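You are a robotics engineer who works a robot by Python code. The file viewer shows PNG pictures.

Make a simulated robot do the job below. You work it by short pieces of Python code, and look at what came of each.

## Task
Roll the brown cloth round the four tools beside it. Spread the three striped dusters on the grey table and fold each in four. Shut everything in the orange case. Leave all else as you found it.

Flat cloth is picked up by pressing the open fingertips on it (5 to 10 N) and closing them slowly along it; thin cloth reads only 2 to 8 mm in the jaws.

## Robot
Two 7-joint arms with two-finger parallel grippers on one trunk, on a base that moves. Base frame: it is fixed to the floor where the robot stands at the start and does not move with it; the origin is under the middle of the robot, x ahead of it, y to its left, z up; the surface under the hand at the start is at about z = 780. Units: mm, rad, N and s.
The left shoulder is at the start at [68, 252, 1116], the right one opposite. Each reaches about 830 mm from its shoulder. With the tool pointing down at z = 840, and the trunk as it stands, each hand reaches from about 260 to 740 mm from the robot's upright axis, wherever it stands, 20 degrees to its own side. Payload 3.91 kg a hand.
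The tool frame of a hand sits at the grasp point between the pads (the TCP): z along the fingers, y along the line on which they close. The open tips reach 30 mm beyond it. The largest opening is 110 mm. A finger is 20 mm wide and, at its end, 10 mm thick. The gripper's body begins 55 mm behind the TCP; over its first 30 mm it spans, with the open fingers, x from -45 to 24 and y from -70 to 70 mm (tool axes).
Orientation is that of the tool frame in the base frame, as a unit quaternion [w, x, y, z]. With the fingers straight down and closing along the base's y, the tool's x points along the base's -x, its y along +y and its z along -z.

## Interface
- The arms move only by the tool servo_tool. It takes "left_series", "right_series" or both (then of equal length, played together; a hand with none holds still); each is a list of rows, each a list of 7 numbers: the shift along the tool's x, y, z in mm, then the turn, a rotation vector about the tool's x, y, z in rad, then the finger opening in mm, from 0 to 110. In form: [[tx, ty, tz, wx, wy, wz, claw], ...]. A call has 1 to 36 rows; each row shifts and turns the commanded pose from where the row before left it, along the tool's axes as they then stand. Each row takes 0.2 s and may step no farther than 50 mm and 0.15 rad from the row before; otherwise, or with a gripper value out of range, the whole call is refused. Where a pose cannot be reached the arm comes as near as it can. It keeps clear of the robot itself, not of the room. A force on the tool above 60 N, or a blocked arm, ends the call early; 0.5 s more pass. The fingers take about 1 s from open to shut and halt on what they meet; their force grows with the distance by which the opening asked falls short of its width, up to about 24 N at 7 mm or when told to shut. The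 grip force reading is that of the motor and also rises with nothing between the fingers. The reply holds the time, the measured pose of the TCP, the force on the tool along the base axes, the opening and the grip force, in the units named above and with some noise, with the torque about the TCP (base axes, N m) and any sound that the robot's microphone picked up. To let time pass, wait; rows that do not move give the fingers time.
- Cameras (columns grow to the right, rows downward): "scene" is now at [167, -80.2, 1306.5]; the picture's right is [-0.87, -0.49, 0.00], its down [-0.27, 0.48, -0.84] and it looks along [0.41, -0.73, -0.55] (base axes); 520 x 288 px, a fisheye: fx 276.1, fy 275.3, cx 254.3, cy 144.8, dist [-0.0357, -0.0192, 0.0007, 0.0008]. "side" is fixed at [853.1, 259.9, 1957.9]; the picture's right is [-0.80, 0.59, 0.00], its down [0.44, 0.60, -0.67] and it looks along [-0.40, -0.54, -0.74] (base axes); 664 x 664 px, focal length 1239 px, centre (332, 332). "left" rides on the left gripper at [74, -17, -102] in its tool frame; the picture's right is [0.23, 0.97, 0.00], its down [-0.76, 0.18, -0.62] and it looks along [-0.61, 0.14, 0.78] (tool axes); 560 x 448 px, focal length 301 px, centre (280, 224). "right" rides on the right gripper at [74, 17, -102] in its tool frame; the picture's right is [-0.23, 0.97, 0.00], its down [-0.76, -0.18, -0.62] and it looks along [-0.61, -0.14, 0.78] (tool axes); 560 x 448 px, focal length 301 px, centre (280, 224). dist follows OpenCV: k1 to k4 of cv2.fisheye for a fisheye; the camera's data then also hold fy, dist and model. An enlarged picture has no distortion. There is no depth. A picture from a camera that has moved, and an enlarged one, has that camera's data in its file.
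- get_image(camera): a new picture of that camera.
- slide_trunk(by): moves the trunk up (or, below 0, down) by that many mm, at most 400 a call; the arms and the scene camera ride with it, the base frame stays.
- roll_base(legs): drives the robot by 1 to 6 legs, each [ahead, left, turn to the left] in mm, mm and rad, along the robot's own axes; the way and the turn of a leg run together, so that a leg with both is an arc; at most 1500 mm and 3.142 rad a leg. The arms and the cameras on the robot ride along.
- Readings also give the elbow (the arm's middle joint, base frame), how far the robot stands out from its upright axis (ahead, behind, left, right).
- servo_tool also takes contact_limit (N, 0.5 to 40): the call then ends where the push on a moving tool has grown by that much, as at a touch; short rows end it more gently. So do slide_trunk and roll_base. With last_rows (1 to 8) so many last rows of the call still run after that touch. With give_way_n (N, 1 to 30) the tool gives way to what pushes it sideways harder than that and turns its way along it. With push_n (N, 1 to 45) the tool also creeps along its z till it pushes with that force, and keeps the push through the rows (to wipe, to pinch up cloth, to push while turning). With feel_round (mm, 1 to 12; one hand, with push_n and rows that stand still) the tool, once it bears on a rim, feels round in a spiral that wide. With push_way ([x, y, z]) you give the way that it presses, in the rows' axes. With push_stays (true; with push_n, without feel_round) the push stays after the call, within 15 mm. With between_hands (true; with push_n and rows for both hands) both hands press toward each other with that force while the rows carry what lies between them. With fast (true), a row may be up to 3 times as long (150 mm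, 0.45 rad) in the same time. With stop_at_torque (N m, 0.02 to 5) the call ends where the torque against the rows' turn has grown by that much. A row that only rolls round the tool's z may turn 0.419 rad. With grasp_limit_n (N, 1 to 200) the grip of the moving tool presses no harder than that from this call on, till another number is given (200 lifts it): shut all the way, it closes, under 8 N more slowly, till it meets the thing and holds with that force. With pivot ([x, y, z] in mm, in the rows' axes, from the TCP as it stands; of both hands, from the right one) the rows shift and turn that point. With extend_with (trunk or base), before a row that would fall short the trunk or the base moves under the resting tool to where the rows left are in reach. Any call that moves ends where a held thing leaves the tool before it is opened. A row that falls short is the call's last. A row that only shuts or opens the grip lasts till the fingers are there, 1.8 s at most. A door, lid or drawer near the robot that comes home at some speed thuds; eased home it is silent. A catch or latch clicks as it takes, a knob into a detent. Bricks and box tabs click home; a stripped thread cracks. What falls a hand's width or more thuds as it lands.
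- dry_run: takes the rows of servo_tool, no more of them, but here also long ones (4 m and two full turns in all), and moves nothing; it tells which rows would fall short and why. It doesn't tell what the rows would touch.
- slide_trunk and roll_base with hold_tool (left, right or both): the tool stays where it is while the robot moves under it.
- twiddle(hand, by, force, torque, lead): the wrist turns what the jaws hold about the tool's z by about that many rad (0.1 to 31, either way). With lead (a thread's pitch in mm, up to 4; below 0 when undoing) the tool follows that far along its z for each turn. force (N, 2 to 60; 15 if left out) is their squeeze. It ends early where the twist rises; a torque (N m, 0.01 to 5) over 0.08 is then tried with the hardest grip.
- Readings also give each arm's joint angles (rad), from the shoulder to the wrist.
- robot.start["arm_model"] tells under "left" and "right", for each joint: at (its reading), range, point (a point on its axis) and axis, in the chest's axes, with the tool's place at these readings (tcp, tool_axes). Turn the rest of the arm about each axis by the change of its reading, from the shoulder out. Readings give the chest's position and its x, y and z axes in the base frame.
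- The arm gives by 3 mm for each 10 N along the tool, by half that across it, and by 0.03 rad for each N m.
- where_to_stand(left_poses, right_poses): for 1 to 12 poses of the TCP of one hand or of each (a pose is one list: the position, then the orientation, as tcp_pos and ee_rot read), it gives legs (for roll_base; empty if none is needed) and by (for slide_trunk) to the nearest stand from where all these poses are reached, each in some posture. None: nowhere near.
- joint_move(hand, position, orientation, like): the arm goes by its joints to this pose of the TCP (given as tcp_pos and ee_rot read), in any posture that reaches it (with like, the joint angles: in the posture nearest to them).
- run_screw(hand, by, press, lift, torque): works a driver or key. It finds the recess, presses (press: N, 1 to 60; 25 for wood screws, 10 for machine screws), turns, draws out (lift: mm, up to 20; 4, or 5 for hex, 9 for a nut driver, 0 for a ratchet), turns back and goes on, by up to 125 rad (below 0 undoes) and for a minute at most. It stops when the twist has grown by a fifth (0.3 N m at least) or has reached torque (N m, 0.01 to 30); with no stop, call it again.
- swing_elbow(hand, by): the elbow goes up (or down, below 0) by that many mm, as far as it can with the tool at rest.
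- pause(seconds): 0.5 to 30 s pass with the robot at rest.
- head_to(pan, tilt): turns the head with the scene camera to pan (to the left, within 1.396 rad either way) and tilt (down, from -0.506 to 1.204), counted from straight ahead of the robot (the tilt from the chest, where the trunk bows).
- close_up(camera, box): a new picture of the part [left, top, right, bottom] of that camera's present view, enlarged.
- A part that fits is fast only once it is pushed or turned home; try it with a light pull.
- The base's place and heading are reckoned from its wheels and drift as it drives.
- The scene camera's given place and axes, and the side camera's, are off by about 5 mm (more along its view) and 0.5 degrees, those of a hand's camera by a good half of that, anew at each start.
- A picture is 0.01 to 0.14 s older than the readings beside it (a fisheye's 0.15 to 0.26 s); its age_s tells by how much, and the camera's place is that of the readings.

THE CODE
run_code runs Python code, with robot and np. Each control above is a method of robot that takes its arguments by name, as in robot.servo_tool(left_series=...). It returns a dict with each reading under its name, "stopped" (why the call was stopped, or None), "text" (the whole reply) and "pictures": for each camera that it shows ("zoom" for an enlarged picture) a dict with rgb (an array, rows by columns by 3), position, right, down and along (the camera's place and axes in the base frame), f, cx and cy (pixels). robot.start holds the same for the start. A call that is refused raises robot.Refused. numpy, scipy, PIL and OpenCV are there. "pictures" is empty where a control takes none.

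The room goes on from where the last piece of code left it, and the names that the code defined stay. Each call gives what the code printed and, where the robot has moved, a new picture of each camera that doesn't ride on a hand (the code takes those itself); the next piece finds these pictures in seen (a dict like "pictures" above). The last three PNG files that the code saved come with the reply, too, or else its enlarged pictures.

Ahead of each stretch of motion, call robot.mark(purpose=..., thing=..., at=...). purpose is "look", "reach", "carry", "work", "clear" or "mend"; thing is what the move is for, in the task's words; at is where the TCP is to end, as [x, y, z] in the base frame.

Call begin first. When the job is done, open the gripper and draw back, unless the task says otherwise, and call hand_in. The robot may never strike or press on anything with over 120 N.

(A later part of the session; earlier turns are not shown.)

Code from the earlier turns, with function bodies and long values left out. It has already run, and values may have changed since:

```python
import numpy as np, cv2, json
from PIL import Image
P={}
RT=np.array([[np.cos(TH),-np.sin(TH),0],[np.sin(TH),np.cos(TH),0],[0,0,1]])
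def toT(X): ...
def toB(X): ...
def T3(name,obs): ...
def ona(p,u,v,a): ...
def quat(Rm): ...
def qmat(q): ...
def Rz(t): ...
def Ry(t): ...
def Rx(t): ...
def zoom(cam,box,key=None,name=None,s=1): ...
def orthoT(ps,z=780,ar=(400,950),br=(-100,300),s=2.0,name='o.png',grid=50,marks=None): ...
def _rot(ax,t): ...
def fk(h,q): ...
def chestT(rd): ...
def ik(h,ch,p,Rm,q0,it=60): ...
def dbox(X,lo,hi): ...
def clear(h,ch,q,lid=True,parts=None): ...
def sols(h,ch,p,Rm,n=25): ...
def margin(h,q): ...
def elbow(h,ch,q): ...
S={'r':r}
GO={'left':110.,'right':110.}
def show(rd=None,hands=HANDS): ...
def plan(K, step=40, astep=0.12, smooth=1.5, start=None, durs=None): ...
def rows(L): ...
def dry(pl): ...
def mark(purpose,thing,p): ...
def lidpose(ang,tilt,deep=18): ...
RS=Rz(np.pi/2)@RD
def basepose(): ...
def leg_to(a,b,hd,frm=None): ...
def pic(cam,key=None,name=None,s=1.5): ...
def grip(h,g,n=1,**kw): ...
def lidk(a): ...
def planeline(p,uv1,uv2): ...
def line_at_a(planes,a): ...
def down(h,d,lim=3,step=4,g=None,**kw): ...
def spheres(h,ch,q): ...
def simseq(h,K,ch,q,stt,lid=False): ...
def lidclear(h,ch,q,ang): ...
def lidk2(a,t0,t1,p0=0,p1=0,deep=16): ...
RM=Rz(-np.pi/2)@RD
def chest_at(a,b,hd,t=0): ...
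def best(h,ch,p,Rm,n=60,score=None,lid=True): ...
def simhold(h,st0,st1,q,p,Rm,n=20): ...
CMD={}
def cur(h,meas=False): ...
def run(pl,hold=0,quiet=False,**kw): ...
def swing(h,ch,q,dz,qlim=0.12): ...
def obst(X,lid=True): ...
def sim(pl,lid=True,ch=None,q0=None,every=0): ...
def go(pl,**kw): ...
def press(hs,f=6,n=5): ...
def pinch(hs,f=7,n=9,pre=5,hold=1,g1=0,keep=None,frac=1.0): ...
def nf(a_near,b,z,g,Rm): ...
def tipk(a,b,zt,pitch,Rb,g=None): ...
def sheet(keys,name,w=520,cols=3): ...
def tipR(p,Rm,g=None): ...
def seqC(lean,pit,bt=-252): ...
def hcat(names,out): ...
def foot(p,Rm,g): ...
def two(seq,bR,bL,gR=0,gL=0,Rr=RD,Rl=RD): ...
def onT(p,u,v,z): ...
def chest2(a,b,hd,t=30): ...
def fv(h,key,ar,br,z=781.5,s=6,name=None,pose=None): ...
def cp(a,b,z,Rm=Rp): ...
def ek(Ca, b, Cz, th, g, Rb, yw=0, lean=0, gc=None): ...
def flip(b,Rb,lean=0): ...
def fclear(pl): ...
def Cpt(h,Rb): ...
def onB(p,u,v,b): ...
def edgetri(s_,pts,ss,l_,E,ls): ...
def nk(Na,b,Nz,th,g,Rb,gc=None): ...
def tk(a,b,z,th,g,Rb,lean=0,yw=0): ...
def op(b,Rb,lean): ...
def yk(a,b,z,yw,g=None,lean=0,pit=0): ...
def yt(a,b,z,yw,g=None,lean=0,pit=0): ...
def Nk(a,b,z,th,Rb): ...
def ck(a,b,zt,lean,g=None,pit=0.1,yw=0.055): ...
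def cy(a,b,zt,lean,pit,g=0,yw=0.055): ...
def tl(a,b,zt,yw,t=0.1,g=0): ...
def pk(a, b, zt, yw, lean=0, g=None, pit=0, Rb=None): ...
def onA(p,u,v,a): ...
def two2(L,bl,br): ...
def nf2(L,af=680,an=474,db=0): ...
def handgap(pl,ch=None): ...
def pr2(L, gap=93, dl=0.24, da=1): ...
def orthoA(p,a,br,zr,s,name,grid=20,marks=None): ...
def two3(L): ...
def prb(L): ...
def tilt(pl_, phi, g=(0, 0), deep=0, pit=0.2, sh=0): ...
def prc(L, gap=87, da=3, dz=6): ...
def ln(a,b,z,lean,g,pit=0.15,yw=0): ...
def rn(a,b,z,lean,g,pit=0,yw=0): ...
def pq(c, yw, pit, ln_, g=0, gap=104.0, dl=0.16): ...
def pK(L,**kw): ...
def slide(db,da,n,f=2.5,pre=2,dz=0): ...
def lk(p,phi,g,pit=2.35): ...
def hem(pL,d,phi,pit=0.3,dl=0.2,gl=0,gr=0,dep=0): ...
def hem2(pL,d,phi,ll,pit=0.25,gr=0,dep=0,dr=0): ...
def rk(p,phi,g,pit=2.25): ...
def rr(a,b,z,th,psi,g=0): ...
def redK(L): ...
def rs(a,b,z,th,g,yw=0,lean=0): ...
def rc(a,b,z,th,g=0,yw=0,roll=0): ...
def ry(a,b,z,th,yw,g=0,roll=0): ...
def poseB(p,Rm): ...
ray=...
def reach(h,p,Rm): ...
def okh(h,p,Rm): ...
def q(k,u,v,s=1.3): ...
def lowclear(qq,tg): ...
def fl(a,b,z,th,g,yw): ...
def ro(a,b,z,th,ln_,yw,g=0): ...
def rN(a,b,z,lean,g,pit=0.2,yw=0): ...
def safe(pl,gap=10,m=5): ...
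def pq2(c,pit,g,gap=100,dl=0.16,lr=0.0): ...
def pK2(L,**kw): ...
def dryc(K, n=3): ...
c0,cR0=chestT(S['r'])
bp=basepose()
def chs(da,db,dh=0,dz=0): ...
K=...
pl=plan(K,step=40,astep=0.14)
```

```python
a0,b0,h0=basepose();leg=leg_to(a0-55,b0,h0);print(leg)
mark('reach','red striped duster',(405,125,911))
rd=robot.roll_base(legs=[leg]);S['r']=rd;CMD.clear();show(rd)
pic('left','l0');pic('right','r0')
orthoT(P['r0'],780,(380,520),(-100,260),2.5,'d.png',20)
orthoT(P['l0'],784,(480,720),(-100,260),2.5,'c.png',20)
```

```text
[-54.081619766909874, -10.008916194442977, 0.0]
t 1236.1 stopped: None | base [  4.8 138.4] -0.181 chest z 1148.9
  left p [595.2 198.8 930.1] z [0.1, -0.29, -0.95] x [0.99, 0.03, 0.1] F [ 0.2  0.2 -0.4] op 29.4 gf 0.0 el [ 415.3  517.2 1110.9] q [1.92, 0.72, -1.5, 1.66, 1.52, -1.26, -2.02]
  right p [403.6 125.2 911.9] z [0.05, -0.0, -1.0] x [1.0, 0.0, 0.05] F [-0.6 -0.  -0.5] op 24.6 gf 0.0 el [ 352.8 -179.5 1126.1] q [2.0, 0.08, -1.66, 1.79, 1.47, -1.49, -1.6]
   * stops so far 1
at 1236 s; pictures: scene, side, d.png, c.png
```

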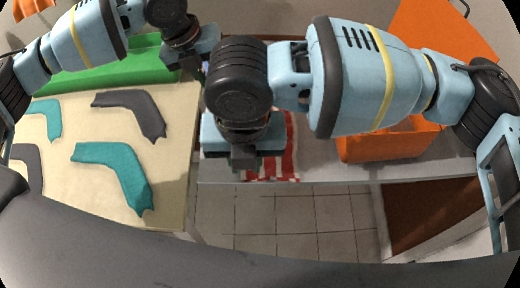

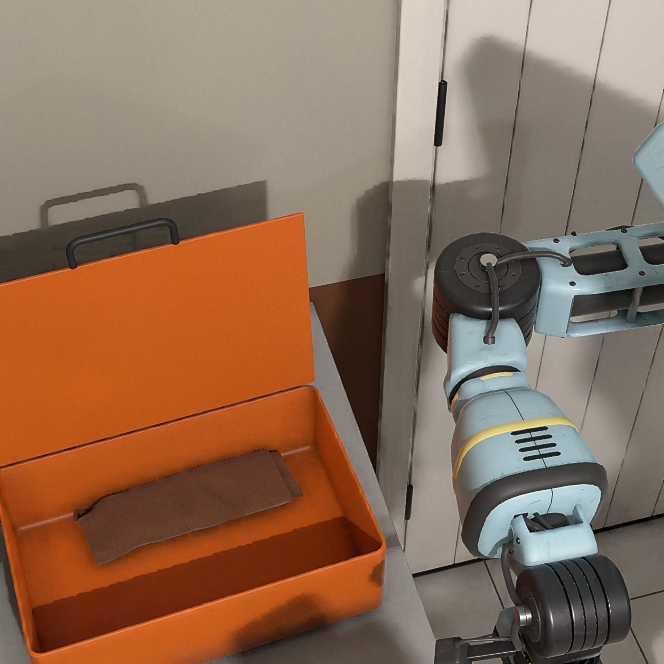

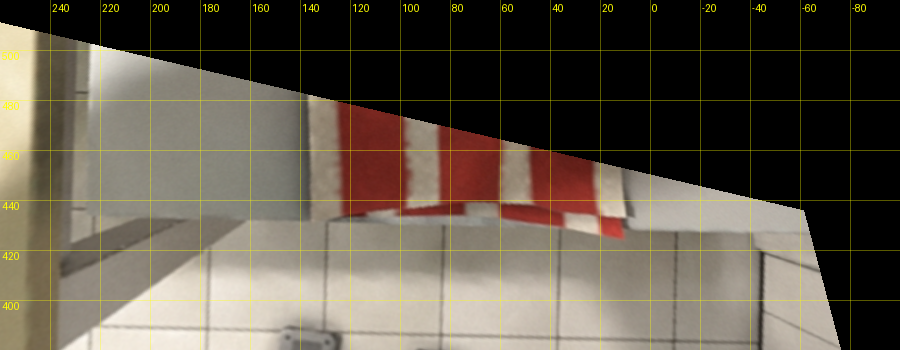

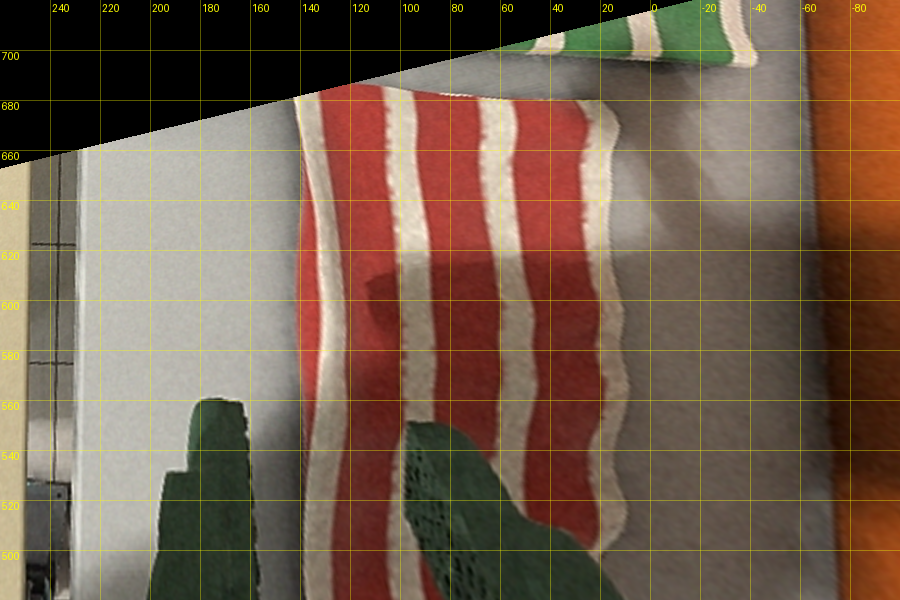

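```python
def ru(a,b,z,p,g,Rb=RS,lean=0,yw=0):
    # place the upper finger's inner tip edge
    u=Rz(yw)@np.array([np.cos(p),0,np.sin(p)]);t=np.array([a,b,z])-g/2*u
    return tk(*t,p,g,Rb,lean,yw)
KR=[rN(410,100,868,0,50,0.3,-0.75),ru(476,76,826,0.7,80),ru(477,75,790,0.7,80)]
KL=[ln(510,225,895,0.25,36,0.3,0.75),tk(425,222,860,0.75,46,RM,0.2),tk(400,215,840,0.85,50,RM,0.2)]
pl=plan({'left':KL,'right':KR},step=[30,30,14],astep=0.12,smooth=1.5);fclear(pl)
if safe(pl):
    mark('reach','red striped duster',pl['right'][-1][0])
    rd=run(pl,hold=1)
    pic('left','l0','c.png',1.3);pic('right','r0','d.png',1.3);hcat(['c.png','d.png'],'e.png')
```

```text
fingers vs table left (np.float64(54.4), 19, array([382., 227., 815.]))
 fingers vs table right (np.float64(7.2), 20, array([416.,  64., 738.]))
 sim left worst (53, 'cream', 'body', 20) arm (136, 'cream', 'fore', 20) ok False q [1.76, 0.59, -2.15, 2.48, 0.06, -1.74, 0.6]
 sim right worst (64, 'table', 'body', 20) arm (109, 'caseN', 'fore', 20) ok True q [1.69, 0.22, -1.93, 1.98, 0.38, -1.48, 0.26]
 hand gap (2, 8, 'wrist', 'wrist')
dry 20 rows: left hand would fall short: row 15, 16, 17, 18, 19, 20 (row 15: joint 4 at its end (1 is at the shoulder); short by 12.0 mm and 0.087 rad; the last pose is in reach with the trunk moved by 50.0 mm; with extend_with the robot looks for a place from which the rows are in reach)
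NOT SAFE
at 1236 s; pictures: scene, side
```

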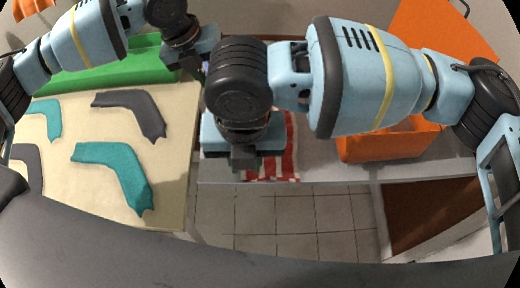

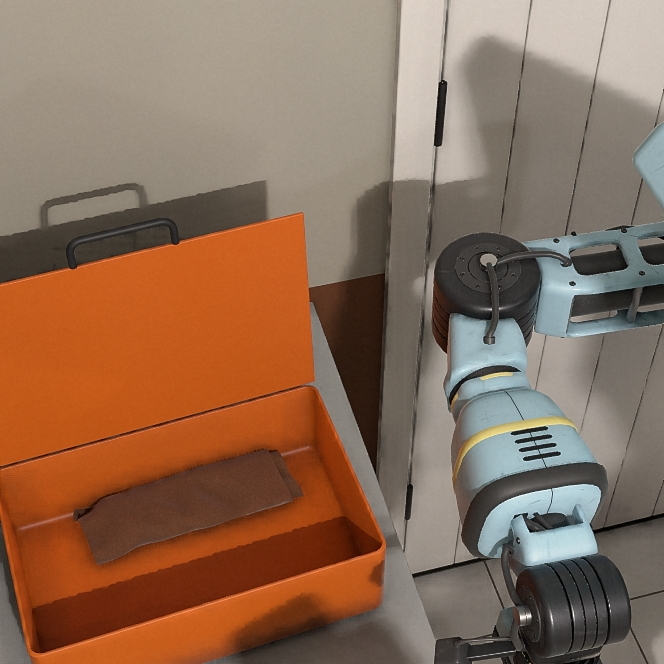

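```python
KR=[rN(412,85,868,0,50,0.3,-0.75),ru(476,75,826,0.7,80),ru(477,75,790,0.7,80)]
KL=[ln(570,225,895,0.25,36,0.15,0.7),tk(490,215,860,0.45,46,RM,0.2),tk(462,205,835,0.6,50,RM,0.2)]
pl=plan({'left':KL,'right':KR},step=[30,30,14],astep=0.12,smooth=1.5);fclear(pl);ok=safe(pl)
K=pK2([((400,75,810),0.85,50),((405,75,775),1.0,50),((422,75,784),1.0,20),((450,75,900),0.6,0),((430,75,1025),0.35,0),((405,75,985),0.3,0),((540,75,910),0.35,0),((470,75,860),0.7,0),((420,75,795),1.0,0)],dl=0.22,lr=-0.05)
K['left']=KL[1:]+K['left'];K['right']=KR[1:]+K['right']
plx=plan(K,step=40,astep=0.14);sim(plx);handgap(plx);plx=plan(K,step=70,astep=0.25,smooth=0);dry(plx)
```

```text
fingers vs table left (np.float64(33.4), 20, array([434., 216., 813.]))
 fingers vs table right (np.float64(7.2), 20, array([416.,  64., 738.]))
 sim left worst (90, 'cream', 'body', 20) arm (167, 'cream', 'fore', 20) ok True q [1.6, 0.83, -1.62, 2.4, 0.48, -1.46, 0.18]
 sim right worst (64, 'table', 'body', 20) arm (109, 'caseN', 'fore', 20) ok True q [1.68, 0.22, -1.92, 1.98, 0.38, -1.48, 0.25]
 hand gap (67, 20, 'body', 'body')
dry 20 rows: every row is in reach
SAFE
 sim left worst (48, 'cream', 'cam', 18) arm (73, 'cream', 'fore', 36) ok True q [1.34, 0.43, -1.83, 2.24, -0.24, -1.82, 0.27]
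 sim right worst (73, 'table', 'body', 14) arm (111, 'lid', 'elbow', 29) ok True q [1.52, 0.45, -1.94, 2.22, -0.16, -1.59, 0.21]
 hand gap (14, 36, 'body', 'body')
dry 19 rows: every row is in reach
at 1236 s; pictures: scene, side
```

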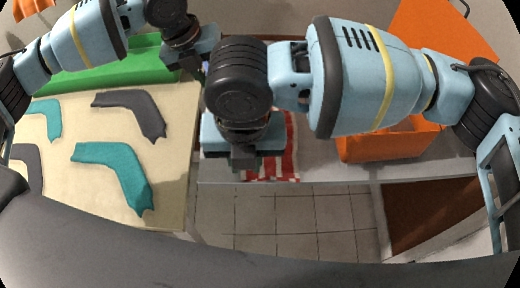

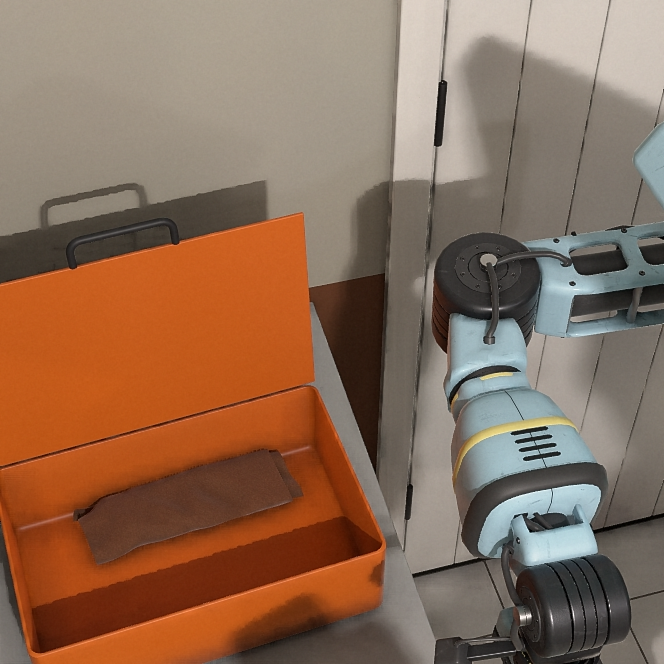

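```python
mark('reach','red striped duster',pl['right'][-1][0])
rd=run(pl,hold=2)
pic('left','l0','c.png',1.3);pic('right','r0','d.png',1.3);hcat(['c.png','d.png'],'e.png')
zoom('scene',[190,90,340,240],'c1','a.png',1.3);Image.open('e.png').save('e.png')
```

```text
t 1240.6 stopped: None | base [  4.6 138.3] -0.181 chest z 1148.4
  left p [445.5 210.4 859.1] z [0.55, -0.2, -0.81] x [0.11, 0.98, -0.16] F [ 1.   1.2 -0.1] op 50.4 gf 0.1 el [ 374.2  554.9 1033. ] q [1.59, 0.83, -1.61, 2.41, 0.48, -1.46, 0.18]
  right p [427.   74.7 786.6] z [0.64, 0.0, -0.76] x [-0.0, -1.0, -0.0] F [-0.6 -0.1 -0.3] op 79.6 gf 0.0 el [ 316.1 -223.2 1012. ] q [1.67, 0.22, -1.91, 1.98, 0.37, -1.48, 0.23]
   * left_mean force [1.32, 0.54, -0.17]
   * right_mean force [-0.52, 0.15, -0.38]
   * left joints allow a turn about the tool's z of [3.84, -4.189]
   * right joints allow a turn about the tool's z of [4.014, -2.269]
   * stops so far 1
at 1241 s; pictures: scene, side, d.png, a.png, e.png
```

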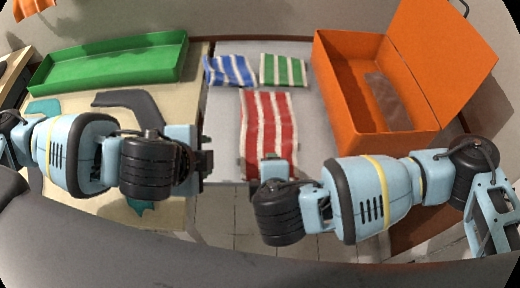

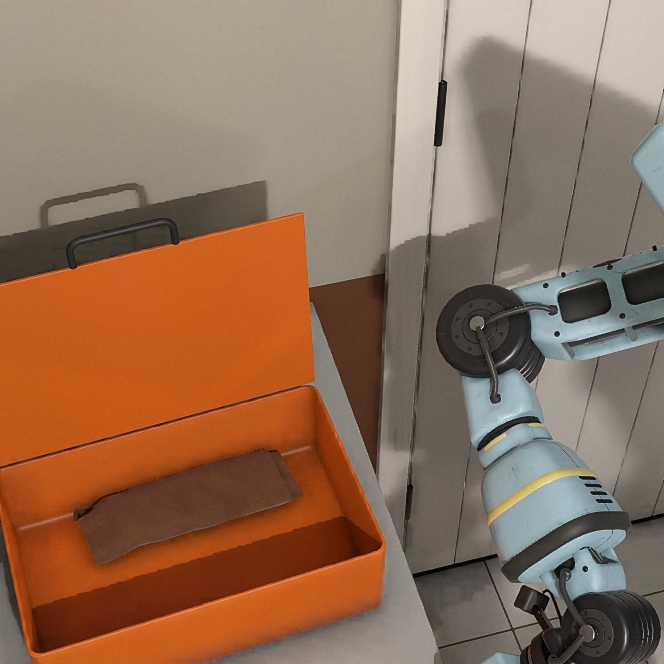

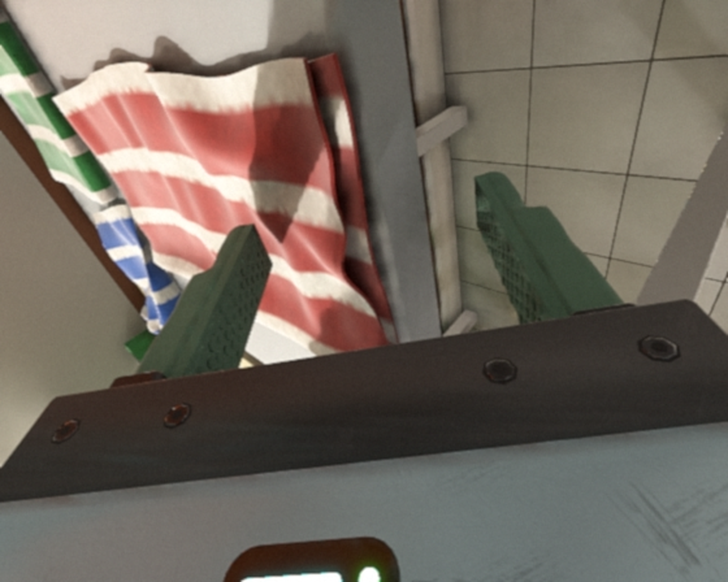

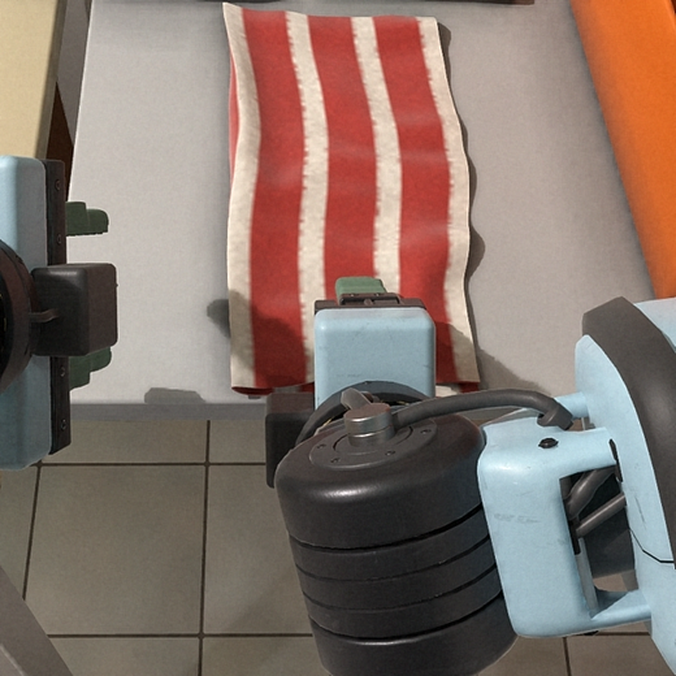

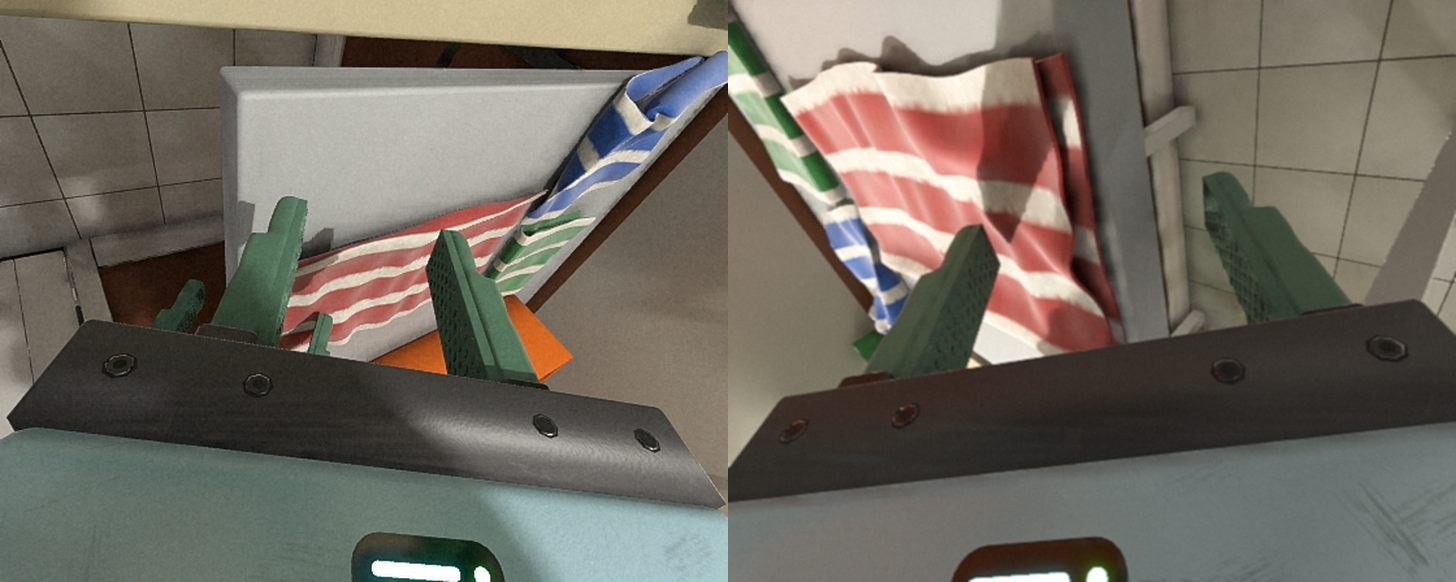

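```python
def slide(h,d,f=3,pre=4,n=6,turn=0.0,pivot=None,post=0):
    p,Rm,_=cur(h);g=float(GO[h]);rw=[[0,0,0,0,0,0,g]]*pre;Rc=Rm.copy();dv=np.array([d[0],d[1],0.])/n
    for i in range(n):
        rw=rw+[[*map(float,Rc.T@dv),*map(float,Rc.T@np.array([0,0,turn/n])),g]];Rc=Rz(turn/n)@Rc
    rw=rw+[[0,0,0,0,0,0,g]]*post
    kw={} if pivot is None else {'pivot':list(map(float,Rm.T@(np.array(pivot)-p)))}
    rd=robot.servo_tool(**{h+'_series':rw},push_n=f,push_way=list(map(float,Rm.T@[0,0,-1.])),**kw);S['r']=rd;CMD.pop(h,None);show(rd,[h]);return rd
mark('work','red striped duster',cur('right')[0]+[-30,0,-8])
rd=slide('right',(-30,0))
pic('right','r0','d.png',1.3)
zoom('scene',[190,80,340,230],'c1','a.png',1.3)
```

```text
t 1243.1 stopped: None | base [  4.6 138.3] -0.181 chest z 1148.4
  right p [396.9  74.7 776.1] z [0.65, 0.0, -0.76] x [0.0, -1.0, -0.0] F [-1.1 -0.3  3.3] op 80.0 gf 1.0 el [ 309.3 -222.8  997.1] q [1.62, 0.22, -1.94, 2.04, 0.3, -1.55, 0.28]
   * right joints allow a turn about the tool's z of [4.014, -2.269]
   * stops so far 1
at 1243 s; pictures: scene, side, d.png, a.png
```

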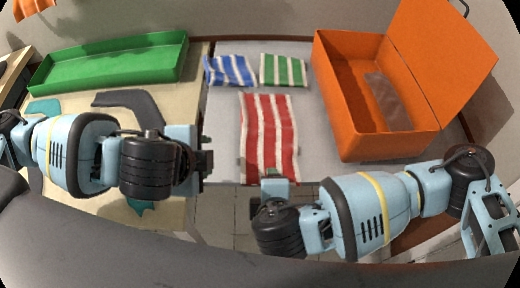

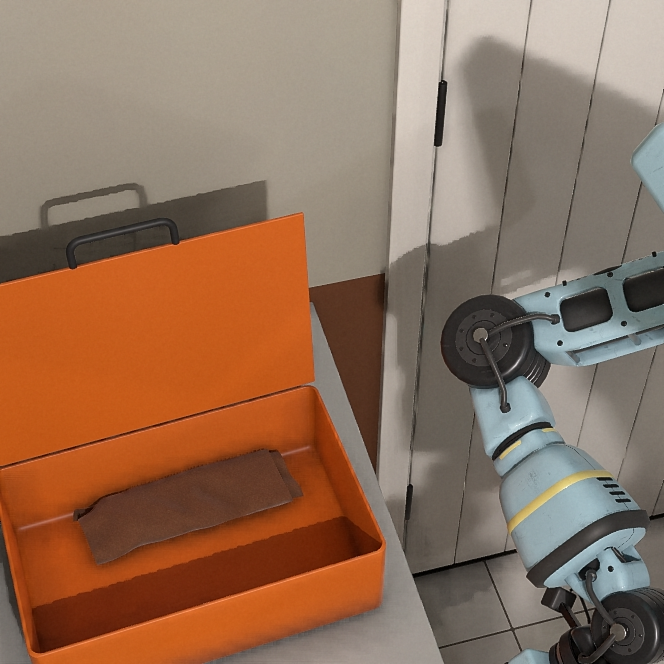

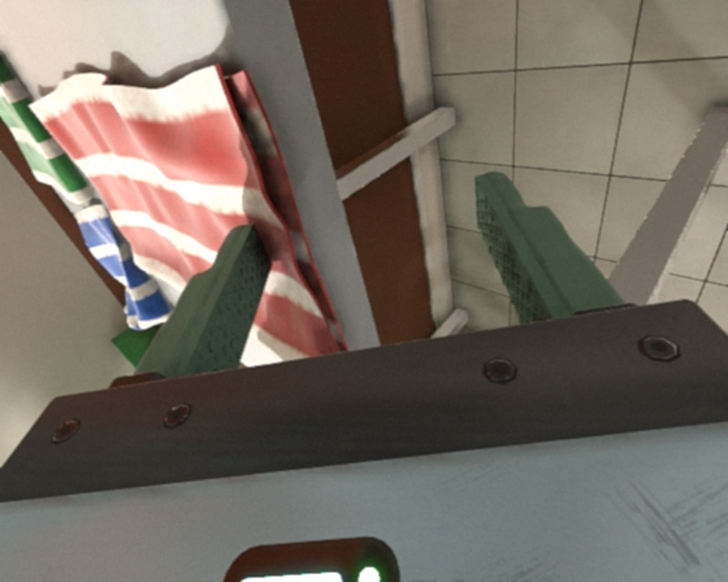

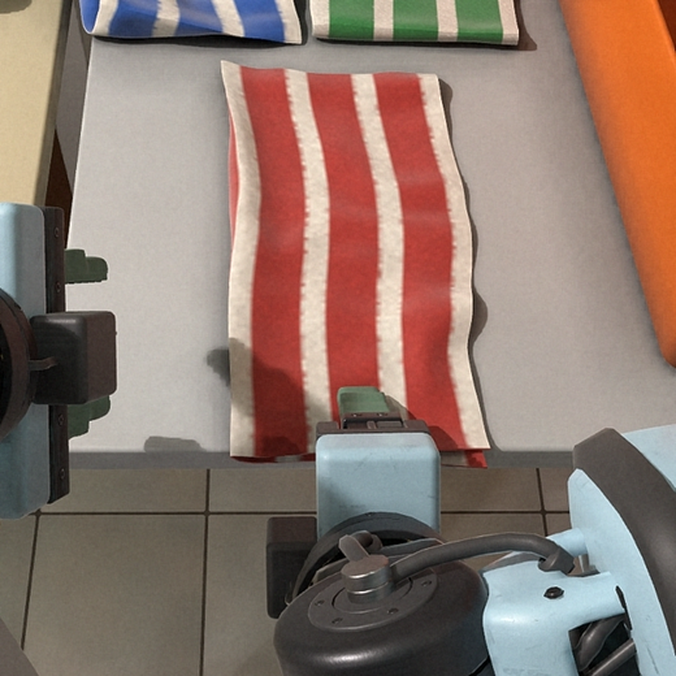

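```python
orthoT(P['c1'],782,(390,720),(-20,180),2.5,'a.png',10)
orthoT(P['r0'],782,(390,520),(-20,180),4,'d.png',10)
```

```text
at 1243 s; pictures: a.png, d.png
```

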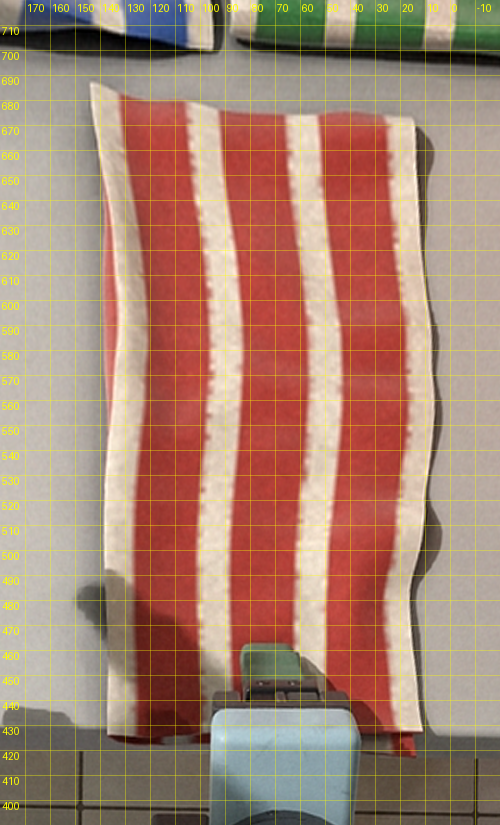

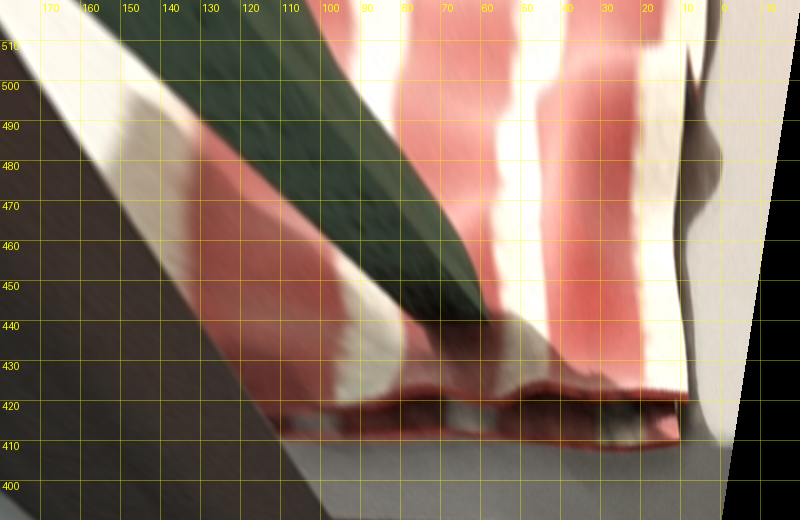

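```python
pl=plan({'right':[ru(452,75,792,0.7,80),ru(472,75,792,0.7,80),ru(478,75,781,0.7,80)]},step=[10,14,7],smooth=1)
mark('work','red striped duster',pl['right'][-1][0]+[-22,0,0])
rd=run(pl,quiet=True)
rd=slide('right',(-22,0),f=4,pre=4,n=5)
pic('right','r0','d.png',1.3)
zoom('scene',[190,80,340,230],'c1')
orthoT(P['c1'],782,(390,720),(-20,180),2.5,'a.png',10)
```

```text
t 1246.8 stopped: None | base [  4.6 138.3] -0.181 chest z 1148.4
  right p [406.9  75.6 775.8] z [0.65, -0.0, -0.76] x [-0.0, -1.0, -0.0] F [0.5 0.1 4.2] op 80.5 gf 1.7 el [ 307.9 -222.   995. ] q [1.61, 0.22, -1.92, 2.01, 0.3, -1.53, 0.25]
   * right joints allow a turn about the tool's z of [4.014, -2.269]
   * stops so far 1
at 1247 s; pictures: scene, side, d.png, a.png
```

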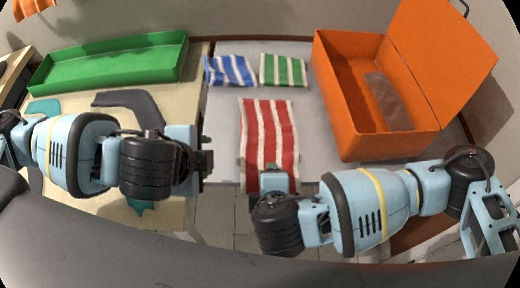

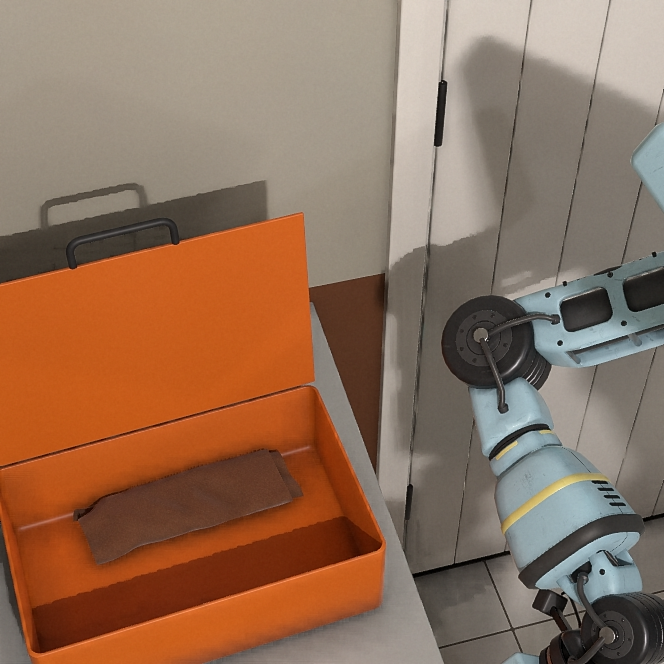

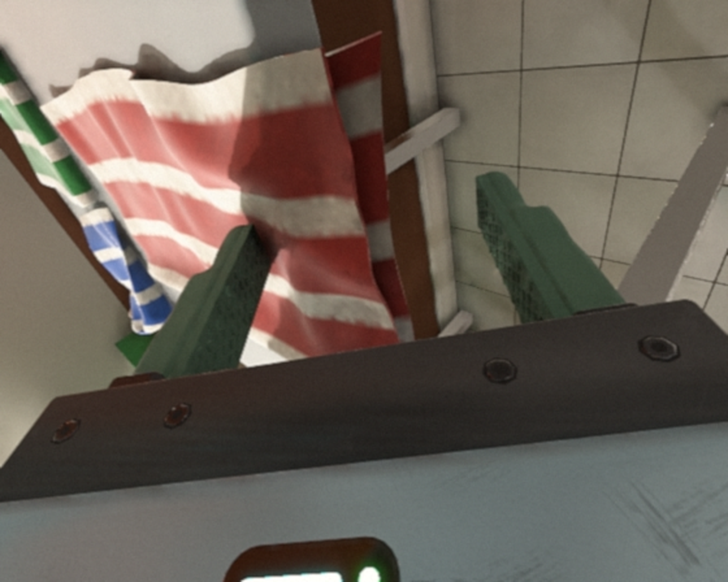

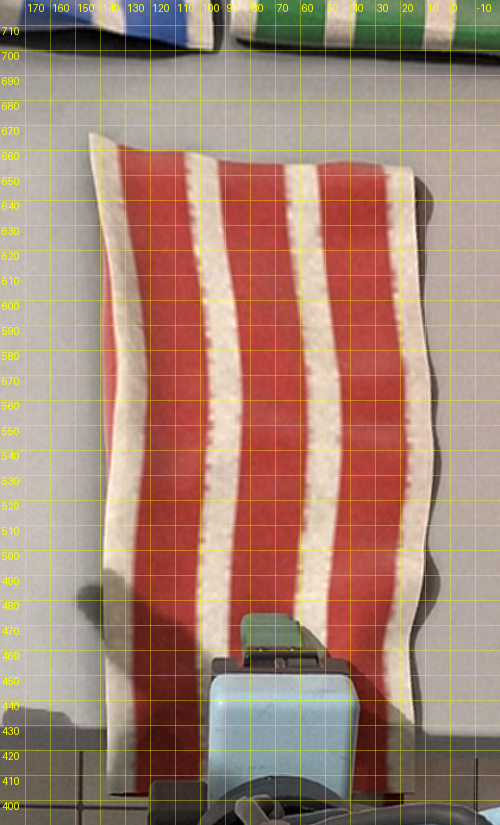

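```python
PQ=dict(dl=0.24,lr=-0.06,gap=98)
l,r=pq2((420,75.5,776),1.0,58,**PQ)
KL=[tk(425,190,822,0.72,58,RM,0.18),tk(412,165,785,0.95,60,RM,0.18),tk(417,145,777,1.0,60,RM,0.18),l]
KR=[ru(452,66,796,0.75,74),tk(419,36,776,0.92,62,RS,-0.05),r,r]
pl=plan({'left':KL,'right':KR},step=[16,18,12,10],astep=0.1,smooth=1.5);fclear(pl)
if safe(pl,gap=8):
    mark('reach','red striped duster',pl['right'][-1][0])
    rd=run(pl,hold=2)
    pic('left','l0','c.png',1.3);pic('right','r0','d.png',1.3);hcat(['c.png','d.png'],'e.png')
    zoom('scene',[210,120,330,240],'c1','a.png',1.3);Image.open('e.png').save('e.png')
```

```text
fingers vs table left (np.float64(15.8), 12, array([407., 135., 751.]))
 fingers vs table right (np.float64(0.0), 0, array([457.,  86., 778.]))
 sim left worst (29, 'cream', 'cam', 10) arm (62, 'cream', 'fore', 11) ok True q [1.37, 0.42, -1.9, 2.19, -0.25, -1.79, 0.34]
 sim right worst (65, 'table', 'body', 0) arm (119, 'caseN', 'fore', 0) ok True q [1.62, 0.38, -2.1, 2.18, -0.14, -1.57, 0.37]
 hand gap (14, 12, 'body', 'body')
dry 12 rows: every row is in reach
SAFE
t 1249.9 stopped: None | base [  4.6 138.3] -0.181 chest z 1148.6
  left p [396.5 130.6 792.1] z [0.83, -0.18, -0.53] x [0.15, 0.98, -0.1] F [ 1.6  1.1 -0.3] op 59.1 gf 0.0 el [371.6 441.6 936.1] q [1.36, 0.43, -1.89, 2.2, -0.25, -1.78, 0.33]
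  right p [393.   24.5 792.2] z [0.83, 0.06, -0.55] x [0.05, -1.0, -0.03] F [-0.7  0.1 -0.5] op 58.4 gf 0.3 el [ 284.2 -275.1  995.9] q [1.61, 0.39, -2.08, 2.18, -0.13, -1.57, 0.35]
   * left_mean force [1.91, 0.66, -0.36]
   * right_mean force [-0.64, 0.34, -0.44]
   * left joints allow a turn about the tool's z of [4.189, -3.665]
   * right joints allow a turn about the tool's z of [4.189, -4.014]
   * stops so far 1
at 1250 s; pictures: scene, side, d.png, a.png, e.png
```

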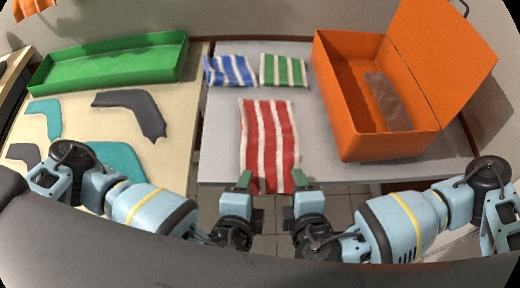

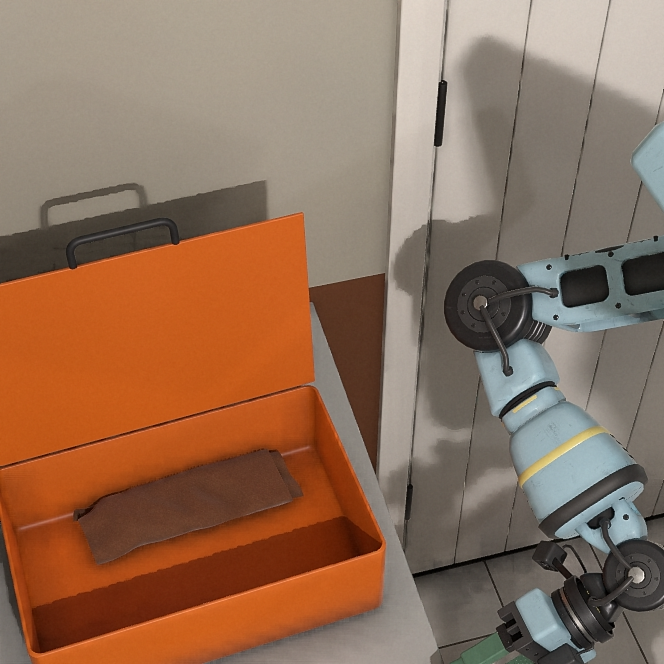

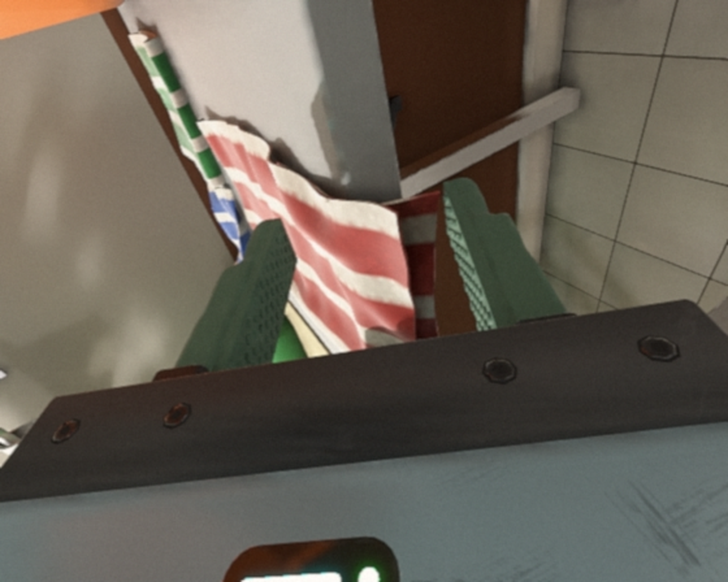

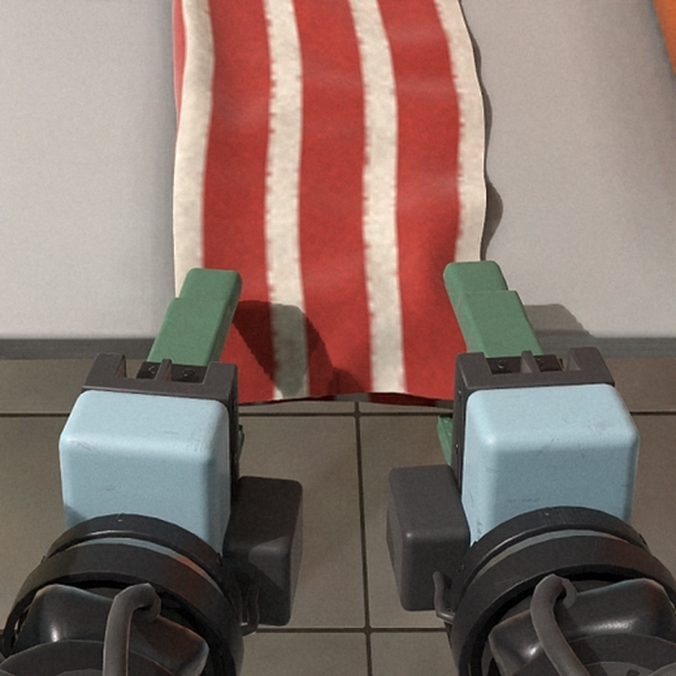

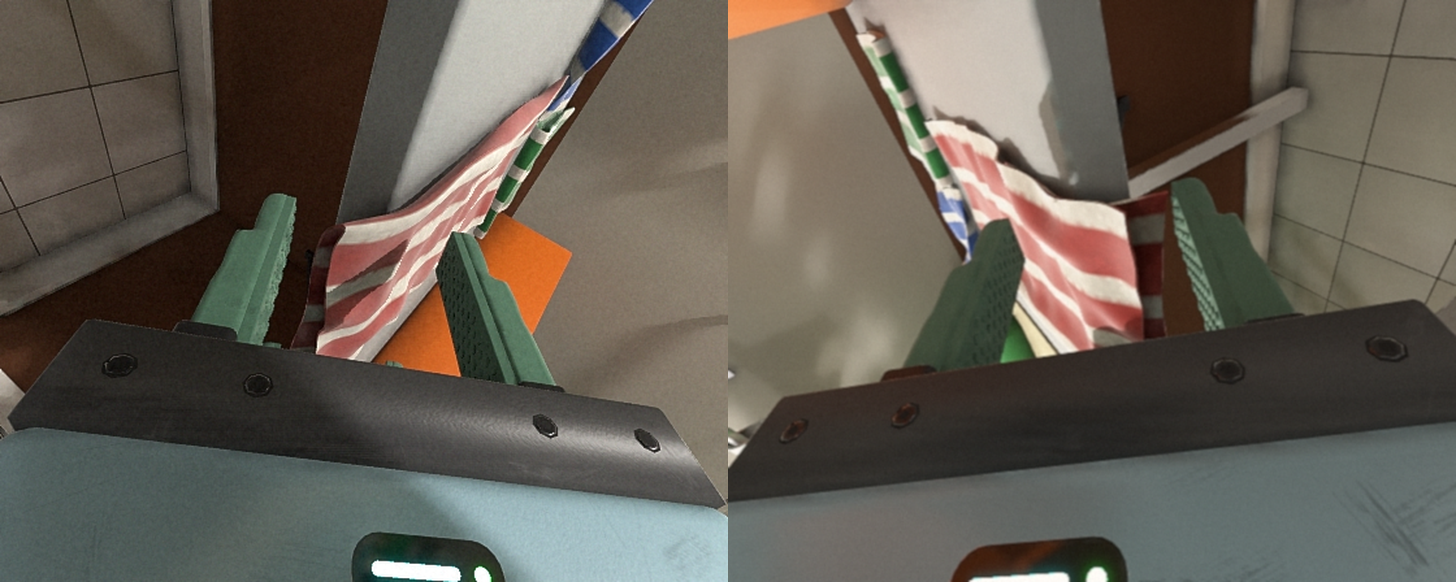

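```python
zoom('right',[230,110,400,250],'r1','d.png',1.5)
zoom('left',[190,120,360,260],'l1','c.png',1.5)
def onB(p,u,v,b,s=1):
    o=toT(np.array(p['position']));d=RT.T@ray(p,u/s,v/s);return (o+d*(b-o[1])/d[1]).round(1)
for b in (10,15,20): print(b,onB(P['r0'],440,193,b,1.3),onB(P['r0'],397,212,b,1.3),onB(P['r0'],447,183,b,1.3))
```

```text
10 [392.6  10.  756.5] [395.6  10.  772.4] [395.5  10.  750.7]
15 [399.5  15.  750.9] [402.7  15.  767.9] [402.6  15.  744.6]
20 [406.4  20.  745.2] [409.8  20.  763.4] [409.7  20.  738.5]
at 1250 s; pictures: d.png, c.png
```

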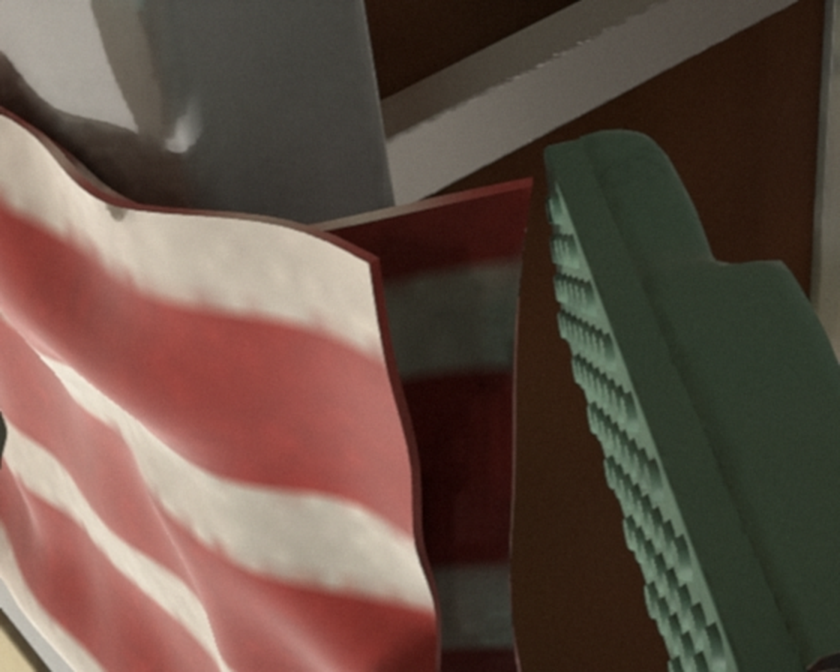

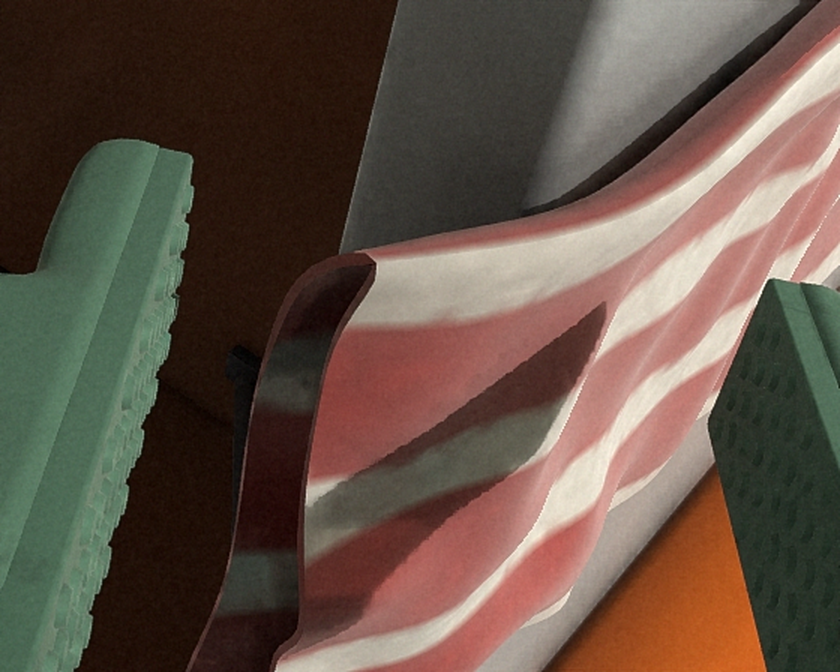

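```python
PQ=dict(dl=0.24,lr=-0.06,gap=97)
K=pK2([((424,76,774),1.0,58),((424.5,76,779),1.0,36),((423.5,76,784),1.0,16),((423,76,785),1.0,8)],**PQ)
pl=plan(K,step=5,smooth=0.5,durs=[1,2,2,1]);fclear(pl)
if safe(pl,gap=8):
    mark('reach','red striped duster',pl['right'][-1][0])
    rd=run(pl,quiet=True)
    rd=grip(['left','right'],0,2)
    zoom('right',[210,110,400,260],'r1','d.png',1.3);zoom('left',[190,110,380,260],'l1','c.png',1.3);hcat(['c.png','d.png'],'e.png')
    zoom('scene',[210,120,330,240],'c1','a.png',1.3);Image.open('e.png').save('e.png')
```

```text
fingers vs table left (np.float64(0.4), 6, array([423., 135., 778.]))
 fingers vs table right (np.float64(3.1), 7, array([420.,  17., 781.]))
 sim left worst (29, 'cream', 'cam', 1) arm (60, 'cream', 'fore', 1) ok True q [1.37, 0.43, -1.87, 2.21, -0.23, -1.79, 0.32]
 sim right worst (87, 'table', 'body', 2) arm (136, 'lid', 'elbow', 6) ok True q [1.63, 0.39, -2.07, 2.19, -0.12, -1.58, 0.35]
 hand gap (13, 2, 'body', 'body')
dry 7 rows: every row is in reach
SAFE
t 1257.3 stopped: None | base [  4.6 138.3] -0.181 chest z 1148.3
  left p [399.3 129.9 801. ] z [0.83, -0.18, -0.53] x [0.15, 0.98, -0.1] F [ 1.4  0.8 -0.2] op 3.0 gf 9.0 el [375.6 438.8 940.9] q [1.38, 0.43, -1.88, 2.21, -0.23, -1.8, 0.33]
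  right p [396.4  25.6 800.9] z [0.84, 0.06, -0.54] x [0.05, -1.0, -0.03] F [-0.5  0.  -0.5] op 3.5 gf 19.9 el [ 288.  -273.7 1002. ] q [1.63, 0.39, -2.09, 2.19, -0.12, -1.58, 0.36]
   * left_mean force [1.7, 0.38, -0.24]
   * right_mean force [-0.66, 0.28, -0.46]
   * left joints allow a turn about the tool's z of [3.142, -3.84]
   * right joints allow a turn about the tool's z of [4.189, -4.014]
   * stops so far 1
at 1257 s; pictures: scene, side, c.png, a.png, e.png
```

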